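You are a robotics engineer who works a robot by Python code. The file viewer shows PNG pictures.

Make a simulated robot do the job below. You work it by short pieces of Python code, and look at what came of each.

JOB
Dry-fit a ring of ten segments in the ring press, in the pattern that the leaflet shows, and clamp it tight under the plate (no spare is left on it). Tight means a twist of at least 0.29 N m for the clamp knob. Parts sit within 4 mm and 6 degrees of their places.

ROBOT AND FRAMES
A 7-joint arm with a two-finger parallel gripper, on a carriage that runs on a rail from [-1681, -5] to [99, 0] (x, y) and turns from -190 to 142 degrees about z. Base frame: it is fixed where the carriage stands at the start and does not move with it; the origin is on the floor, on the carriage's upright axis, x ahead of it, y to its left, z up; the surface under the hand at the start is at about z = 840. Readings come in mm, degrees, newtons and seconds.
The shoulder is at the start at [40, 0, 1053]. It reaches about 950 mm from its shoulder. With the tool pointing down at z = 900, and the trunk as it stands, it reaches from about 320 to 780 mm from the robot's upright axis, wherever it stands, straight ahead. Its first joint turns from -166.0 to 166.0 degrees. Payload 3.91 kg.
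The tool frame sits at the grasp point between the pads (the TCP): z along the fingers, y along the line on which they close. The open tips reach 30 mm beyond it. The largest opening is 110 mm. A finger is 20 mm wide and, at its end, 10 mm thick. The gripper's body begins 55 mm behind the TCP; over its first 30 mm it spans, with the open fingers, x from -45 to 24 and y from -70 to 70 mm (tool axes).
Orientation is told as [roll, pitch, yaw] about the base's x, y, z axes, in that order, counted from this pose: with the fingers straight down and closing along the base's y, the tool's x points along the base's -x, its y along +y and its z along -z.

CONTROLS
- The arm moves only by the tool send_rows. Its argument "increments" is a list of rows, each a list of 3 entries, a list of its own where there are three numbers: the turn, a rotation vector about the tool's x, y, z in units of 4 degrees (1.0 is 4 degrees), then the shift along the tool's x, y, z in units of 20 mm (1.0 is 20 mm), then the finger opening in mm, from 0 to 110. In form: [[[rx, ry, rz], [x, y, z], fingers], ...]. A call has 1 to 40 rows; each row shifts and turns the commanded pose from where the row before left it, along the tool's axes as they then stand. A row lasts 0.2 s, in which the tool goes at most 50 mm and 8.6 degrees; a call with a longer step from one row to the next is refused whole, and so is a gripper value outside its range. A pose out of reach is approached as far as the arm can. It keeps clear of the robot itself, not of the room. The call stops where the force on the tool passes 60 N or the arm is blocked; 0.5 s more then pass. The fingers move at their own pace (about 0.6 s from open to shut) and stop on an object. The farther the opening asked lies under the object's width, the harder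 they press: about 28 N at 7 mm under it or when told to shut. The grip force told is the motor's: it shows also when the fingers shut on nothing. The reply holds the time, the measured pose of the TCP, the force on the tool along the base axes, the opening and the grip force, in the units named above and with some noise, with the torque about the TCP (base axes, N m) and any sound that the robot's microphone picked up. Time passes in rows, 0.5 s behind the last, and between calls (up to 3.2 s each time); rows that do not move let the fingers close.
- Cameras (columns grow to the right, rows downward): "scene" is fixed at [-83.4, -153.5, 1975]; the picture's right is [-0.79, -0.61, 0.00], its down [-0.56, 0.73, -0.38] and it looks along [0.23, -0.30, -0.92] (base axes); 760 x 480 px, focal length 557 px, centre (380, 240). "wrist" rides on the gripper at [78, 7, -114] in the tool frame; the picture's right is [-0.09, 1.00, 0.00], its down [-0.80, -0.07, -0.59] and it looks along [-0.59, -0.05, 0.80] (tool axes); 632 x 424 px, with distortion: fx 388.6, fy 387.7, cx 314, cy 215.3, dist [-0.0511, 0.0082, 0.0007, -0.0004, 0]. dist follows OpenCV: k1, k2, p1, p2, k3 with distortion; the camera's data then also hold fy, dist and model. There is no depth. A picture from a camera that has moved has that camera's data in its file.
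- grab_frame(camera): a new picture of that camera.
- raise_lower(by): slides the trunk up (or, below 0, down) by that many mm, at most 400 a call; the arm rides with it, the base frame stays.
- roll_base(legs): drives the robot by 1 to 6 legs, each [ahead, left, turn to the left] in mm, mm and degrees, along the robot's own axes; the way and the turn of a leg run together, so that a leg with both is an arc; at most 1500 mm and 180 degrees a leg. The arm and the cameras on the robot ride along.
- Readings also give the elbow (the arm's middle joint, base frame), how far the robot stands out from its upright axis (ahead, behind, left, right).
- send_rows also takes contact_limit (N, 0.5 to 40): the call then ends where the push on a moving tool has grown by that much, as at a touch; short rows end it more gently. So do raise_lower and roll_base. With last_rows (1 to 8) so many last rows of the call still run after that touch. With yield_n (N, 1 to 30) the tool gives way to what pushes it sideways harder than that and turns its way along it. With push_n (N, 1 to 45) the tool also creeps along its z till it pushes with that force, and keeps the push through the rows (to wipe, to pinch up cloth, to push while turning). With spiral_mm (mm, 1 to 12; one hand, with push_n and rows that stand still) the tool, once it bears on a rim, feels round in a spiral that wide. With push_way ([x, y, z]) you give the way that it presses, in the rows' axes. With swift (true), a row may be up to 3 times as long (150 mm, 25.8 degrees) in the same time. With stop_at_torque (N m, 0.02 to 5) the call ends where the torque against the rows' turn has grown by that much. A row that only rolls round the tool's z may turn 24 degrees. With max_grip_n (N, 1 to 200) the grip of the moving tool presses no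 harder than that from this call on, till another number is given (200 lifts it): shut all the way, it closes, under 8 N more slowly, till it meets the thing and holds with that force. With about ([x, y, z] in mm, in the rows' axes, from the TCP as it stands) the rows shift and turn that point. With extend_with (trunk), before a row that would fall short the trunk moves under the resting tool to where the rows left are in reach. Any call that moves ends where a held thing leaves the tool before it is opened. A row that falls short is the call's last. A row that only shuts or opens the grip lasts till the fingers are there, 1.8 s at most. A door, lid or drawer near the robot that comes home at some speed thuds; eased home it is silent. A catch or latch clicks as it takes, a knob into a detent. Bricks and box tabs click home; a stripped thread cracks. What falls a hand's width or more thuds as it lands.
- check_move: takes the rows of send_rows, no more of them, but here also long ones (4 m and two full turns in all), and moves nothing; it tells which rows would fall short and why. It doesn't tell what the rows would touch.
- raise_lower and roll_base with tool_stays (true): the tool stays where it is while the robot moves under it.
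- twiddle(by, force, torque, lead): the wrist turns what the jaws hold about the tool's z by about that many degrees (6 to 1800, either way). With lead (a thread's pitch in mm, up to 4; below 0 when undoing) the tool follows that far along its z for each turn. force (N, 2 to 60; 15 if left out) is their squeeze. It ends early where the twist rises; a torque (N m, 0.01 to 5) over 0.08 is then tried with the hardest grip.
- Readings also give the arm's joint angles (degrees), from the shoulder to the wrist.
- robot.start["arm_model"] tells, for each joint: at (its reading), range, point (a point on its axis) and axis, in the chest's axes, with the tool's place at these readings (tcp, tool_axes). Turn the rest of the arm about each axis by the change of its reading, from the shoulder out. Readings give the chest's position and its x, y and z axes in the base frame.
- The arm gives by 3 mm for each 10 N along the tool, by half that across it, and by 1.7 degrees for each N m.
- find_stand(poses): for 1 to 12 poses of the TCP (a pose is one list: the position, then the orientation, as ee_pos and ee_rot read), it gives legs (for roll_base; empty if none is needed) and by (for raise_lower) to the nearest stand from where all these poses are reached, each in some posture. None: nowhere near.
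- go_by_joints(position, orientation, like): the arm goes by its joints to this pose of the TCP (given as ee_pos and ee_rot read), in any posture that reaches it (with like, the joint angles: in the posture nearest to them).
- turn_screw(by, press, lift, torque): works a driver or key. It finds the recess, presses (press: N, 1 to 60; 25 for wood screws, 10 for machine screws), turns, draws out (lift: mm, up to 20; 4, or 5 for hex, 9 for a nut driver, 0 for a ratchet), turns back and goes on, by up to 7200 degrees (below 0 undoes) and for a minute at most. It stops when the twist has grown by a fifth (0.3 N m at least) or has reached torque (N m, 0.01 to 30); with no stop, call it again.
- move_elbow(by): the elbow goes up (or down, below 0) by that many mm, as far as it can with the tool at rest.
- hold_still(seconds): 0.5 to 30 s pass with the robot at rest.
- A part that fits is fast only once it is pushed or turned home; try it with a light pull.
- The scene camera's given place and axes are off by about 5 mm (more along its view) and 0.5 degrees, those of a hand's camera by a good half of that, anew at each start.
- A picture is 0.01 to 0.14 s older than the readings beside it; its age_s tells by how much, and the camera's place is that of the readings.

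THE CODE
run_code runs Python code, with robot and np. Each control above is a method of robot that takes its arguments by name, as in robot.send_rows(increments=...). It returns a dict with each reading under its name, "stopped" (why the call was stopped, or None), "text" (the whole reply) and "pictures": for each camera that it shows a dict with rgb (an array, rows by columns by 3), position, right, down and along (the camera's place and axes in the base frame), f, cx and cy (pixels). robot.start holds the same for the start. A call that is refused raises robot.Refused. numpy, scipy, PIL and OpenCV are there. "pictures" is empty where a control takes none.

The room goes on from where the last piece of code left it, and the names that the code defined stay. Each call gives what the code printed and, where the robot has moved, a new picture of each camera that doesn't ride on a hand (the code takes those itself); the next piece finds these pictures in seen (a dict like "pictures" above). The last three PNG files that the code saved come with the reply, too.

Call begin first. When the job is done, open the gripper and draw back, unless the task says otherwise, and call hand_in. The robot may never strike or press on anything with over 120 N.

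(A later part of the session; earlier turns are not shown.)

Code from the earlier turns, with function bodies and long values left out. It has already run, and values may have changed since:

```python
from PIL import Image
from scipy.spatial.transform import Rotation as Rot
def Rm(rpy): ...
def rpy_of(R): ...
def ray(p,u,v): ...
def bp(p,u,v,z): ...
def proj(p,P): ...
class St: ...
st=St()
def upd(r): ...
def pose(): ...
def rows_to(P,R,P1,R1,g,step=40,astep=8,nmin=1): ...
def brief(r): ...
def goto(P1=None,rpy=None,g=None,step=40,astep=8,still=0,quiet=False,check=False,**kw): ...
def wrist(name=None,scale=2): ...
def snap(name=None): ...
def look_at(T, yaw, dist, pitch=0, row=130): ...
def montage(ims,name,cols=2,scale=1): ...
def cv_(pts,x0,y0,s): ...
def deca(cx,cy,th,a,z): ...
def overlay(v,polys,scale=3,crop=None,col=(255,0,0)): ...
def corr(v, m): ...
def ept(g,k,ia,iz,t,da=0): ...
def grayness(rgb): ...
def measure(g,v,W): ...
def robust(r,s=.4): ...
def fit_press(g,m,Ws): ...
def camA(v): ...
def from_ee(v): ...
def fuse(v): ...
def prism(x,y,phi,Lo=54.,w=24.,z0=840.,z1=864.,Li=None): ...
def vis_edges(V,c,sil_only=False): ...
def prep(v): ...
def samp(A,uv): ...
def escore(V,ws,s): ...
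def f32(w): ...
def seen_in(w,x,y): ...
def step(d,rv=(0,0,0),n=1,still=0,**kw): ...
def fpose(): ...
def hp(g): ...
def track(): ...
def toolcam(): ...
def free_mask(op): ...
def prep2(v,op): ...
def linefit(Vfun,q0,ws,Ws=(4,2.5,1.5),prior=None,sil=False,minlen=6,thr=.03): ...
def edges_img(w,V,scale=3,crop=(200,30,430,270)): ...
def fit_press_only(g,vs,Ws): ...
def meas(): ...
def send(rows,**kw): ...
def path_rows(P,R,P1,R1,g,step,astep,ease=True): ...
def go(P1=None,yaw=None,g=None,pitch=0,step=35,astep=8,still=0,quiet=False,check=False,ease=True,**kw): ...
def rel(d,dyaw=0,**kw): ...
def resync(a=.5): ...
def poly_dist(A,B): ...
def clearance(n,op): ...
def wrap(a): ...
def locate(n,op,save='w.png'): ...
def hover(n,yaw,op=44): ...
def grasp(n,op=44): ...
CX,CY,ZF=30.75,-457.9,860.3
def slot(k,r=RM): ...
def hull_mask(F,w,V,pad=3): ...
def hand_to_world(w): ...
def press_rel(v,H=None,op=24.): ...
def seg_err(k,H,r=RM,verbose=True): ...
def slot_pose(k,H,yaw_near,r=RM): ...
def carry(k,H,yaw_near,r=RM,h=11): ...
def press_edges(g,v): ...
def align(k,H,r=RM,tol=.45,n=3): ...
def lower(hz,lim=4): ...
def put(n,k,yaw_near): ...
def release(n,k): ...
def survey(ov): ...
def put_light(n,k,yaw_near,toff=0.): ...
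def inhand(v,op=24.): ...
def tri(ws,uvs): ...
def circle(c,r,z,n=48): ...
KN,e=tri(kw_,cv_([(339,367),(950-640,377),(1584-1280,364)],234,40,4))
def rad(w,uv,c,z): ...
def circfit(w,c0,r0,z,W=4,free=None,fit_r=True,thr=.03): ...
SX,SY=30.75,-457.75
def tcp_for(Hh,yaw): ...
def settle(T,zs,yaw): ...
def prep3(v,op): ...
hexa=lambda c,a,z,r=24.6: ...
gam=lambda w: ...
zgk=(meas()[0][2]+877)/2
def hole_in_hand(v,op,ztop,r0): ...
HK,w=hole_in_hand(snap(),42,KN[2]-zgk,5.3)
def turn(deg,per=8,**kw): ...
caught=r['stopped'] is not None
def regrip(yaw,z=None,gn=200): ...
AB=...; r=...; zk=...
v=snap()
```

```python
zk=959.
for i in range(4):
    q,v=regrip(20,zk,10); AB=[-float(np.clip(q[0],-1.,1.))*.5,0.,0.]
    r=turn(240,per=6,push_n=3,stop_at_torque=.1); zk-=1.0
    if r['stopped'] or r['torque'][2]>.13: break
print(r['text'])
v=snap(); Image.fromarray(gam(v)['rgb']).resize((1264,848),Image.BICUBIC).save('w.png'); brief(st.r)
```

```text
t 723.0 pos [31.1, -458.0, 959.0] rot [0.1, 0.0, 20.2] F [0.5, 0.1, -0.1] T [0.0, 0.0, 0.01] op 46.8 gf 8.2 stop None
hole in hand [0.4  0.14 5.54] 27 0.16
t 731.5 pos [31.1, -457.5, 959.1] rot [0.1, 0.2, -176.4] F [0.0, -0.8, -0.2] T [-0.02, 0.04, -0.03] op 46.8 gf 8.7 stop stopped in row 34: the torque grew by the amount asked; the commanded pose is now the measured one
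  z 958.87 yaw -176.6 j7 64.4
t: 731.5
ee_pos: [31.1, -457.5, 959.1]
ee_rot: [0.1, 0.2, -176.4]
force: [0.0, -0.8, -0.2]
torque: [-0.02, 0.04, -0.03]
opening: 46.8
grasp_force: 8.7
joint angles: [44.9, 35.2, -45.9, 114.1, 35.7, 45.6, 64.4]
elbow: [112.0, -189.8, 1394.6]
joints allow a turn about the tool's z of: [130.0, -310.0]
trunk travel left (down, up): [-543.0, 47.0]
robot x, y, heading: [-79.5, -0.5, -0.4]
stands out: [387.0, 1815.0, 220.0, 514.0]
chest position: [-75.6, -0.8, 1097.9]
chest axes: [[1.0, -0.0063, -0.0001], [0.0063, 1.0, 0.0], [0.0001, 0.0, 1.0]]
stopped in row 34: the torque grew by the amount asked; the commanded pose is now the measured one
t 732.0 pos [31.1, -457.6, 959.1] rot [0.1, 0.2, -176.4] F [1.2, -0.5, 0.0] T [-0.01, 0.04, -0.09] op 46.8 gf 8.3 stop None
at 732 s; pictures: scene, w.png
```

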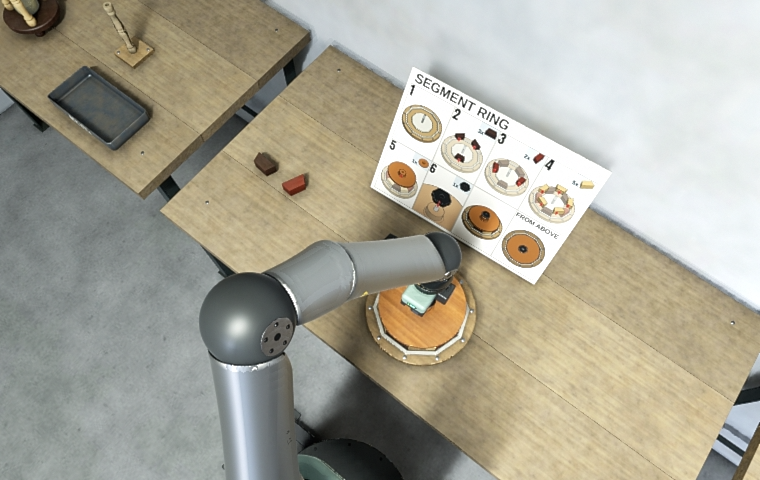

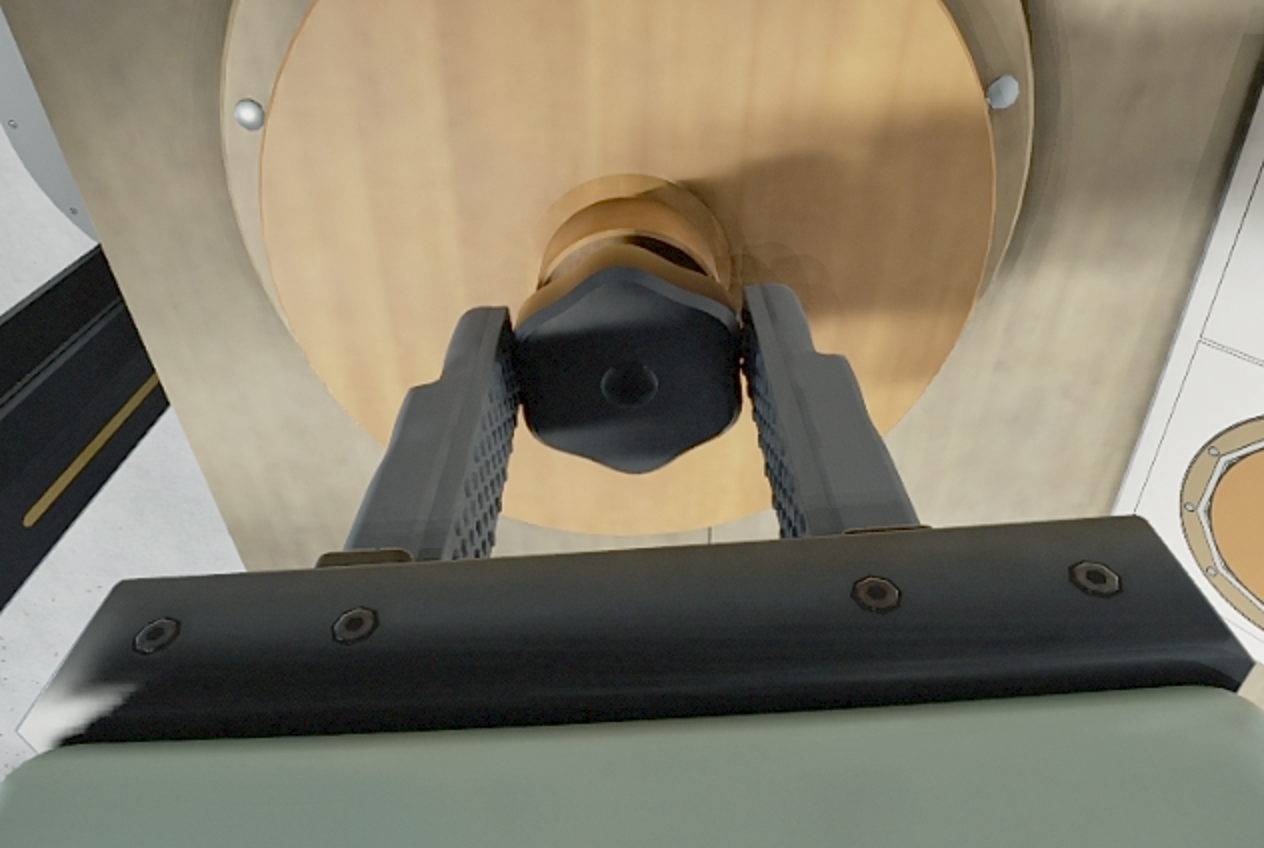

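```python
q,v0=regrip(-116.5,958.3,200); AB=[0.,0.,0.]
def tz(n=1): 
    return np.mean([upd(robot.hold_still(seconds=.5))['torque'][2] for _ in range(n)])
print('zero',tz(3))
log=[]
def nudge(deg):
    r=send([[[0,0,deg/8],[0,0,0],0.]]*2); st.yaw-=deg
    t=[r['torque'][2],tz(2)]; log.append((r['ee_rot'][2],*t)); print(deg,r['ee_rot'][2],np.round(t,3),r['force'],r['opening'],r['stopped'],[l for l in r['text'].split('\n') if 'sound' in l or 'heard' in l]); return (t[0]+2*t[1])/3
for i in range(12):
    t=nudge(1.5)
    if t>.33: break
v=snap(); montage([gam(a)['rgb'][100:260,234:394] for a in (v0,v)],'w.png',2,4)
```

```text
t 737.3 pos [30.9, -457.3, 958.6] rot [0.3, -0.2, -116.5] F [-0.6, 0.3, -1.2] T [-0.01, -0.25, -0.01] op 46.0 gf 27.9 stop None
hole in hand [0.54 0.04 5.18] 32 0.26
zero -0.03333333333333333
1.5 -117.5 [0.03 0.09] [-1.4, 1.0, 1.6] 46.0 None []
1.5 -119.2 [0.13 0.09] [1.0, -1.9, -0.2] 46.0 None []
1.5 -120.4 [0.1 0.1] [1.5, -2.5, -0.7] 46.0 None []
1.5 -122.1 [0.07 0.07] [0.8, 0.8, -0.6] 46.0 None []
1.5 -123.8 [0.14 0.1 ] [-0.1, -0.9, -0.4] 46.0 None []
1.5 -125.4 [0.11 0.04] [0.6, -2.8, -0.4] 46.0 None []
1.5 -126.3 [0.1  0.11] [-0.9, -0.1, 0.5] 46.0 None []
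1.5 -128.2 [0.15 0.1 ] [-0.8, -0.2, 1.3] 46.0 None []
1.5 -129.7 [0.12 0.1 ] [-1.4, -0.6, -0.2] 46.0 None []
1.5 -131.0 [0.2 0.1] [-0.2, -0.7, 0.1] 46.0 None []
1.5 -132.5 [0.15 0.06] [0.3, 0.5, -0.2] 46.0 None []
1.5 -134.2 [0.17 0.12] [-0.4, -0.8, 0.5] 46.0 None []
at 759 s; pictures: scene, w.png
```

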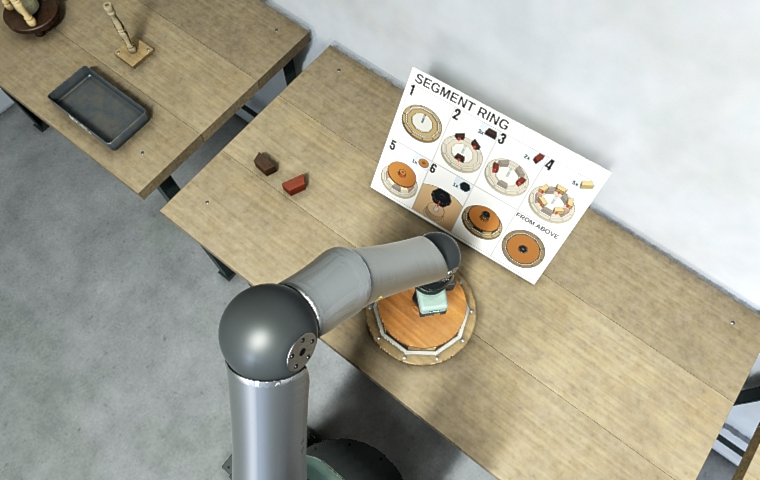

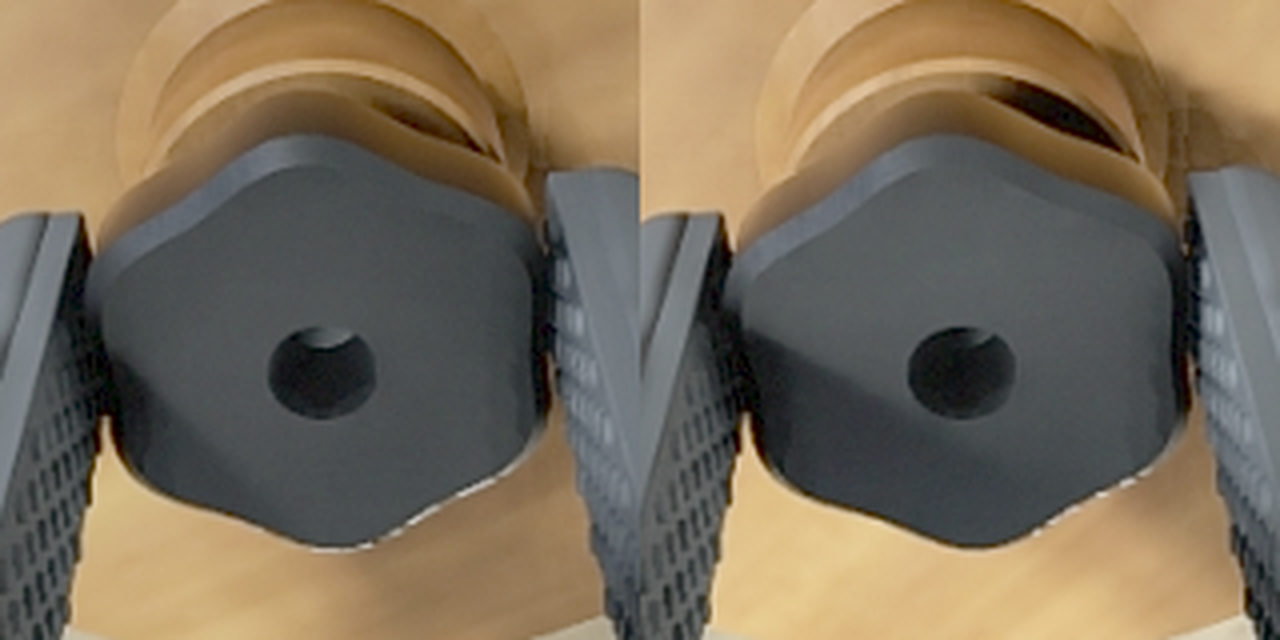

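```python
def slowturn(deg,lim,per=1.5):
    b=tz(2); n=int(round(deg/per)); y0=st.r['ee_rot'][2]
    r=upd(robot.send_rows(increments=[[[0,0,per/4],[0,0,0],0.]]*n,stop_at_torque=lim)); st.cP,st.cR=meas()
    d=wrap(y0-r['ee_rot'][2]); st.yaw-=d
    print('base',round(b,3),'turned',round(d,1),'T',r['torque'],'F',r['force'],'z',r['ee_pos'][2],'j7',r['joint angles'][6],'|',r['text'].split('\n')[-1]); return r
for i in range(4):
    r=slowturn(15,.22)
    if r['stopped']: break
v=snap(); montage([gam(a)['rgb'][0:280,100:540] for a in (v0,v)],'w.png',2,2)
```

```text
base 0.04 turned 14.6 T [0.03, 0.0, 0.19] F [-1.6, 3.1, -0.3] z 958.2 j7 41.7 | chest axes: [[1.0, -0.0063, 0.0001], [0.0063, 1.0, -0.0002], [-0.0001, 0.0002, 1.0]]
base 0.15 turned 15.0 T [0.01, -0.01, 0.27] F [-0.1, 0.6, 0.1] z 958.2 j7 54.3 | chest axes: [[1.0, -0.0062, 0.0], [0.0062, 1.0, 0.0], [0.0, 0.0, 1.0]]
base 0.145 turned 14.5 T [0.1, -0.06, 0.35] F [0.8, -3.4, -0.3] z 958.1 j7 66.8 | chest axes: [[1.0, -0.0062, -0.0001], [0.0062, 1.0, 0.0003], [0.0001, -0.0003, 1.0]]
base 0.23 turned 14.5 T [-0.04, -0.01, 0.39] F [-0.3, 1.6, 0.9] z 958.1 j7 79.4 | chest axes: [[1.0, -0.0062, 0.0], [0.0062, 1.0, 0.0001], [0.0, -0.0001, 1.0]]
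at 776 s; pictures: scene, w.png
```

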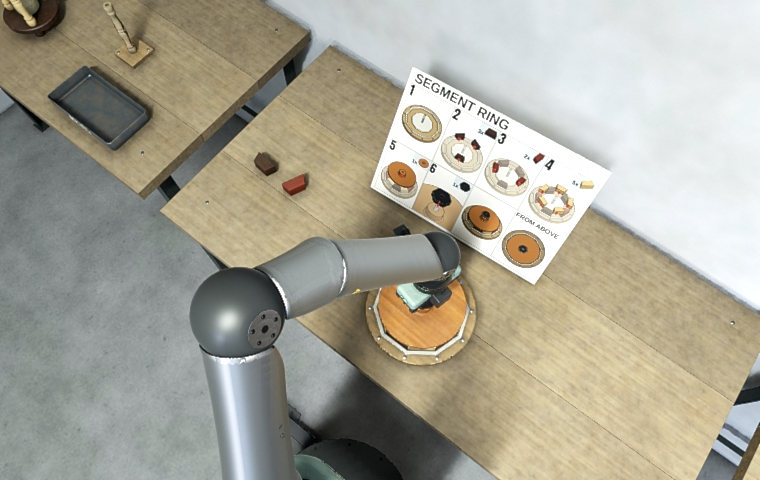

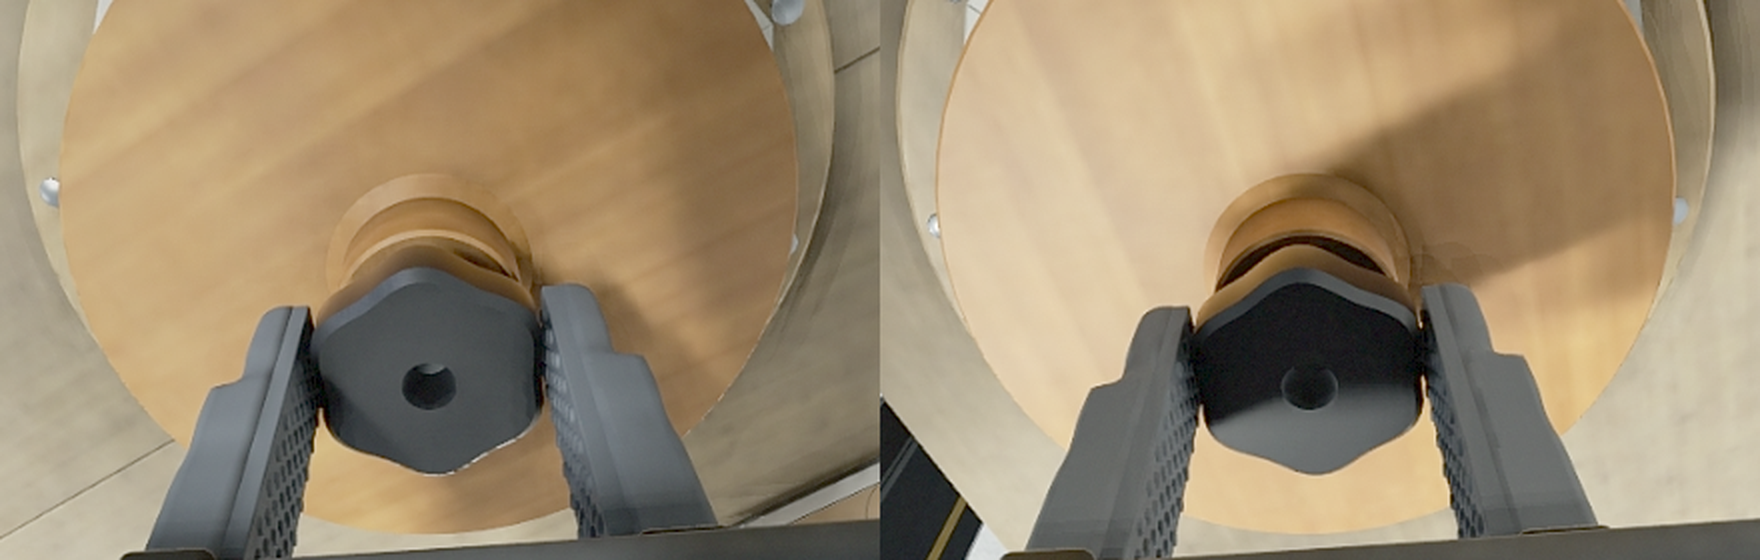

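```python
r=slowturn(4.5,.4); r=slowturn(4.5,.4)
vk=snap()
st.grip=66; r=send([[[0,0,0],[0,0,0],66.]]*3); brief(r); st.cP,st.cR=meas()
vk2=snap()
go([SX,SY,1020],step=10,quiet=True); resync()
fin=[]
go([100,-450,1070],-180,g=110,quiet=True); resync(.7)
for yaw,pitch,dist in ((-180,-45,290),(-90,-25,270),(0,-45,290)):
    P,rpy=look_at([CX,CY,895],yaw,dist,pitch,135); 
    up=[(P[0]+CX)/2,(P[1]+CY)/2,1080]
    go(up,yaw,quiet=True); resync()
    c=go(P,yaw,pitch=pitch,check=True); print(P,c)
    if 'every' in c:
        go([P[0],P[1],1050],yaw,pitch=pitch,quiet=True); go(P,yaw,pitch=pitch,quiet=True); fin.append(snap())
        go([P[0],P[1],1050],yaw,pitch=pitch,quiet=True); go(up,yaw,quiet=True)
montage([a['rgb'][0:280,120:510][::-1,::-1] for a in fin],'w.png',2,2.2)
montage([gam(a)['rgb'][100:260,234:394] for a in (vk,vk2)],'w2.png',2,3)
```

```text
base 0.24 turned 4.2 T [0.17, -0.14, 0.32] F [-1.2, 0.2, -3.4] z 958.1 j7 83.3 | chest axes: [[1.0, -0.0062, 0.0], [0.0062, 1.0, 0.0003], [0.0, -0.0003, 1.0]]
base 0.21 turned 4.2 T [-0.06, 0.02, 0.37] F [-0.4, 0.6, -1.1] z 958.1 j7 87.0 | chest axes: [[1.0, -0.0062, 0.0], [0.0062, 1.0, 0.0002], [0.0, -0.0002, 1.0]]
t 782.7 pos [30.0, -457.8, 957.6] rot [0.1, -0.4, 156.6] F [-0.3, -0.4, 1.0] T [-0.03, 0.0, 0.01] op 65.7 gf 0.0 stop None
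[ 166.7  -461.74  970.32] every row is in reach
[  33.84 -371.14  999.33] every row is in reach
[-105.2  -454.06  970.32] every row is in reach
at 820 s; pictures: scene, w.png, w2.png
```

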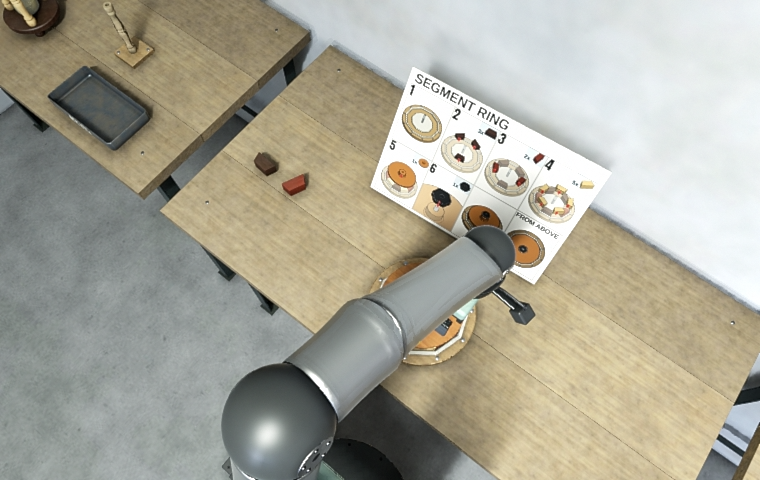

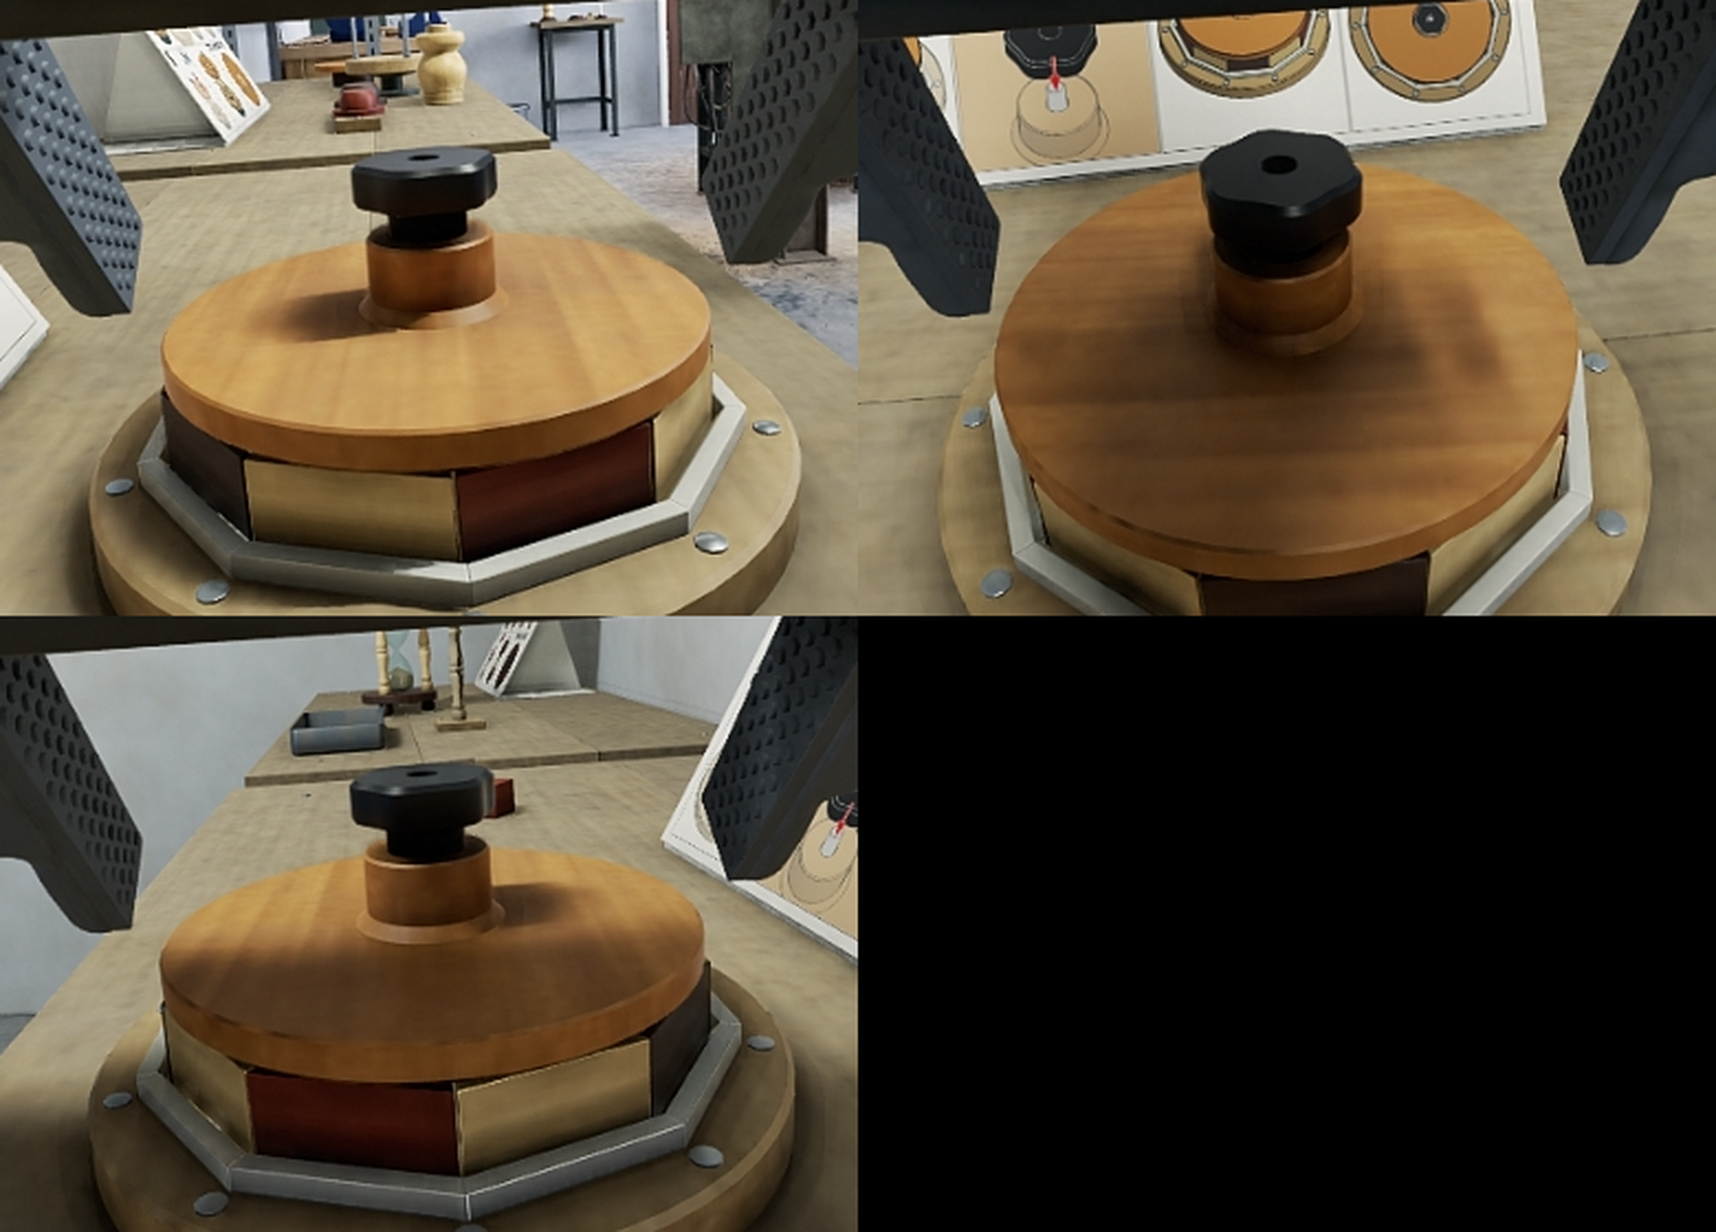

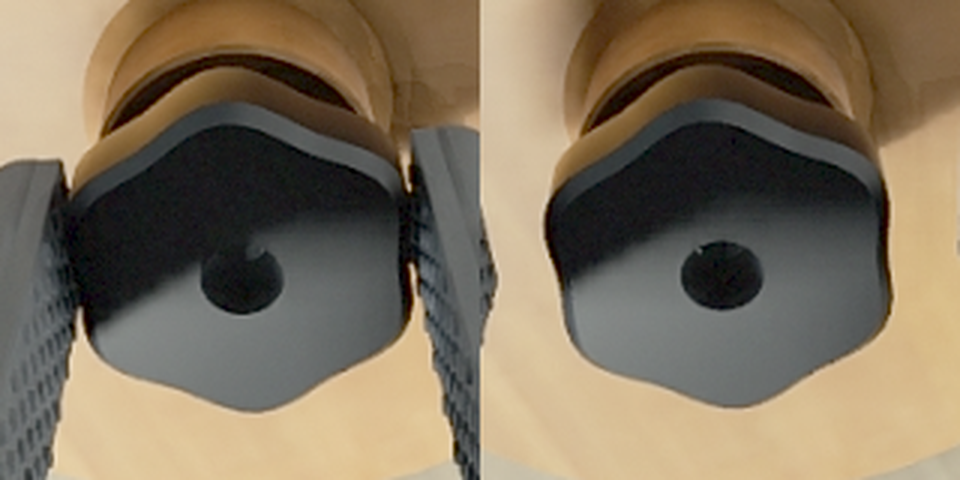

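```python
go([SX,SY,1030],-83.4,g=66,quiet=True); resync()
settle([SX+.2,SY],(1000,992,985),-83.4)
r=go([SX+.2,SY,958.3],-83.4,step=4,contact_limit=6); assert not r['stopped']
st.grip=0; r=send([[[0,0,0],[0,0,0],0.]]*4,max_grip_n=200); brief(r)
va=snap(); print('zero',tz(3))
r=slowturn(24,.42,per=1.)
vb=snap(); brief(st.r)
montage([gam(a)['rgb'][100:260,234:394] for a in (va,vb)],'w2.png',2,3)
```

```text
[[ 0.89  0.55  0.11  0.11  0.08 -0.01]
 [-0.53  0.42  1.81  0.08 -0.07 -0.01]
 [-2.09  1.73 -0.07  0.13  0.03  0.07]]
t 830.1 pos [30.2, -457.0, 958.2] rot [-0.1, 0.0, -83.4] F [1.1, 0.0, -0.3] T [0.0, -0.02, -0.04] op 65.7 gf 0.0 stop None
t 831.3 pos [30.2, -457.1, 958.2] rot [-0.1, 0.0, -83.4] F [-0.6, 0.4, -0.2] T [0.05, -0.09, -0.01] op 45.7 gf 27.7 stop None
zero 0.02666666666666666
base 0.005 turned 0.6 T [-0.05, 0.09, -0.03] F [-0.5, -0.6, 0.2] z 958.2 j7 -22.9 | stopped in row 3: the torque grew by the amount asked; the commanded pose is now the measured one
t 835.8 pos [30.2, -457.1, 958.2] rot [-0.1, 0.2, -84.0] F [-0.7, 0.7, 0.0] T [0.17, -0.03, -0.18] op 45.7 gf 28.2 stop None
at 836 s; pictures: scene, w2.png
```

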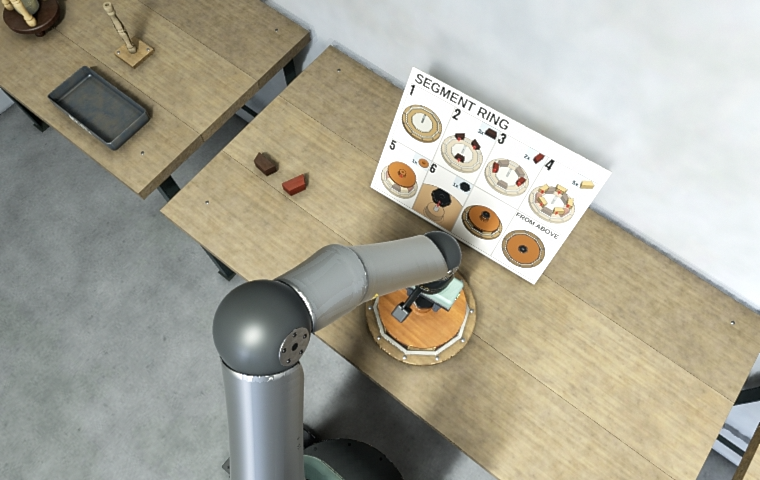

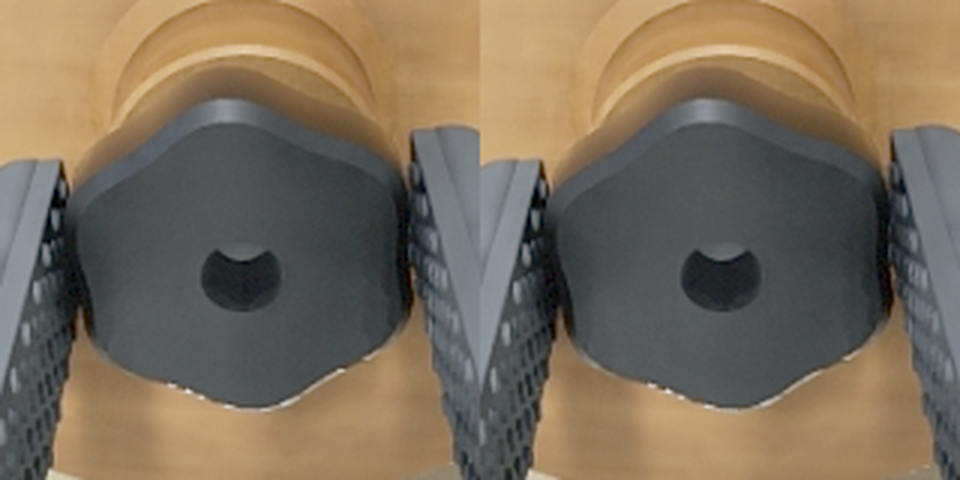

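```python
st.grip=70; r=send([[[0,0,0],[0,0,0],70.]]*3); brief(r); st.cP,st.cR=meas()
vc=snap()
go([SX,SY,1030],step=10,quiet=True); resync()
go([SX,-400,1120],-90,g=110,quiet=True); vf=snap('w.png')
r=go([-250,-350,1180],-90)
montage([gam(a)['rgb'][100:260,234:394] for a in (vb,vc)],'w2.png',2,3)
```

```text
t 836.7 pos [30.2, -457.1, 958.3] rot [-0.1, 0.2, -83.5] F [1.1, 0.4, -0.1] T [-0.02, -0.04, 0.0] op 69.6 gf 0.0 stop None
t 845.3 pos [-248.0, -350.4, 1179.6] rot [-0.1, 0.2, -90.2] F [-1.1, -0.2, -0.8] T [-0.03, -0.02, 0.0] op 109.8 gf 0.0 stop None
at 845 s; pictures: scene, w.png, w2.png
```

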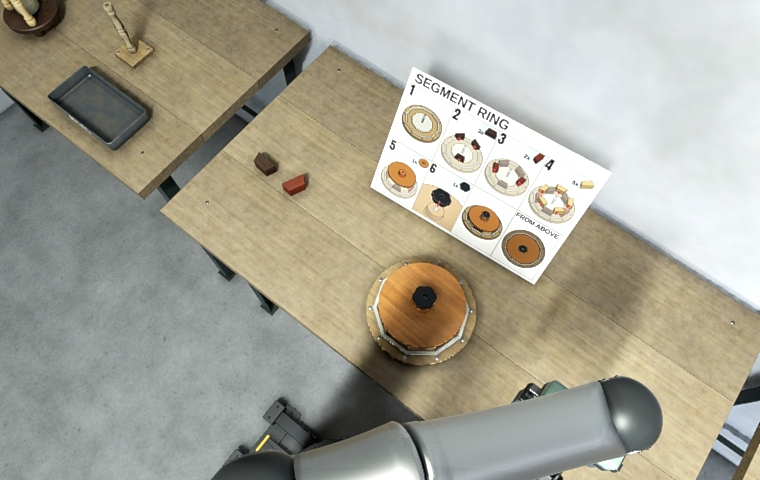

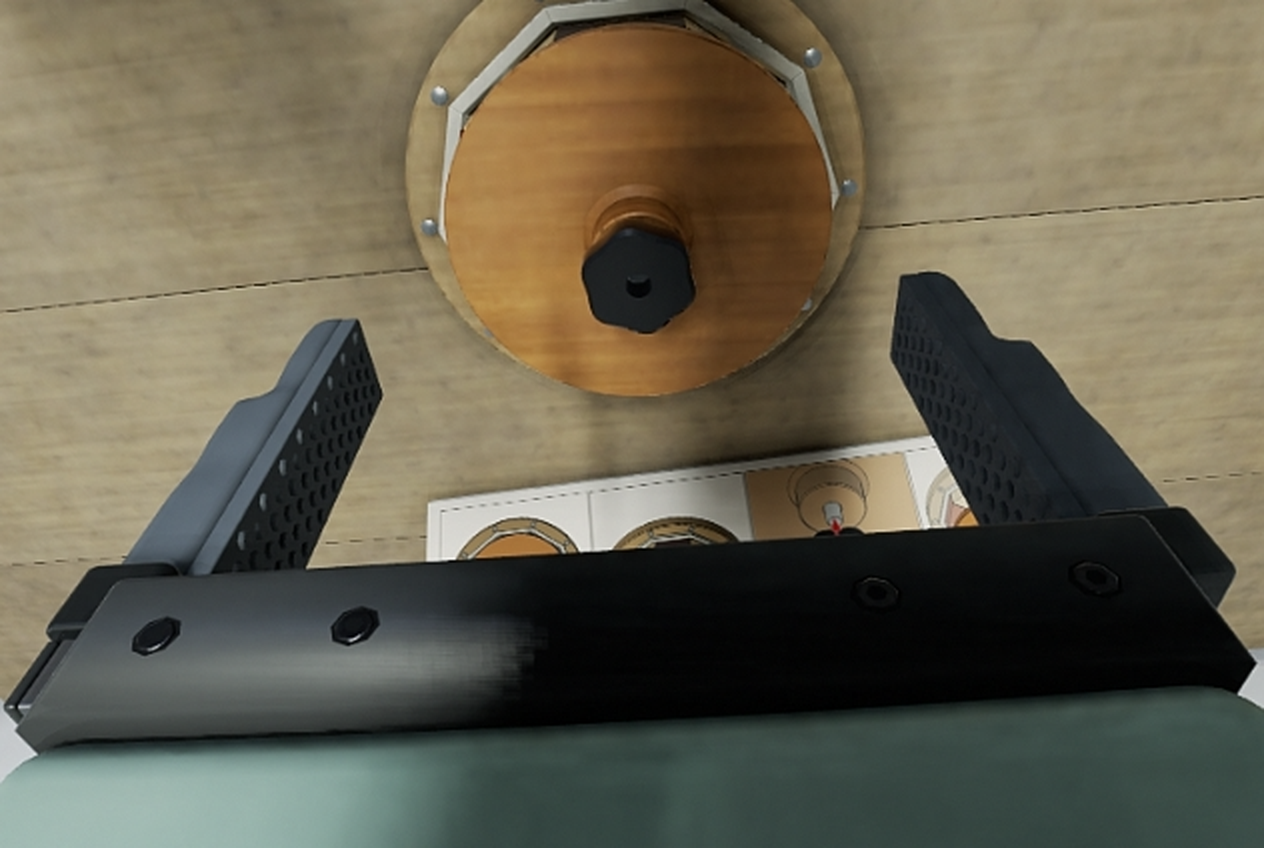

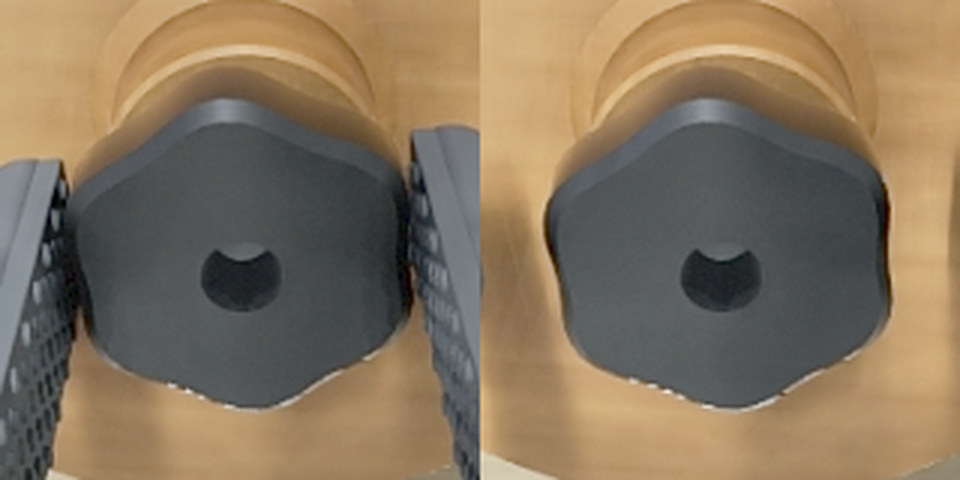

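Request:
hand_in()

```text
Handed in.
```

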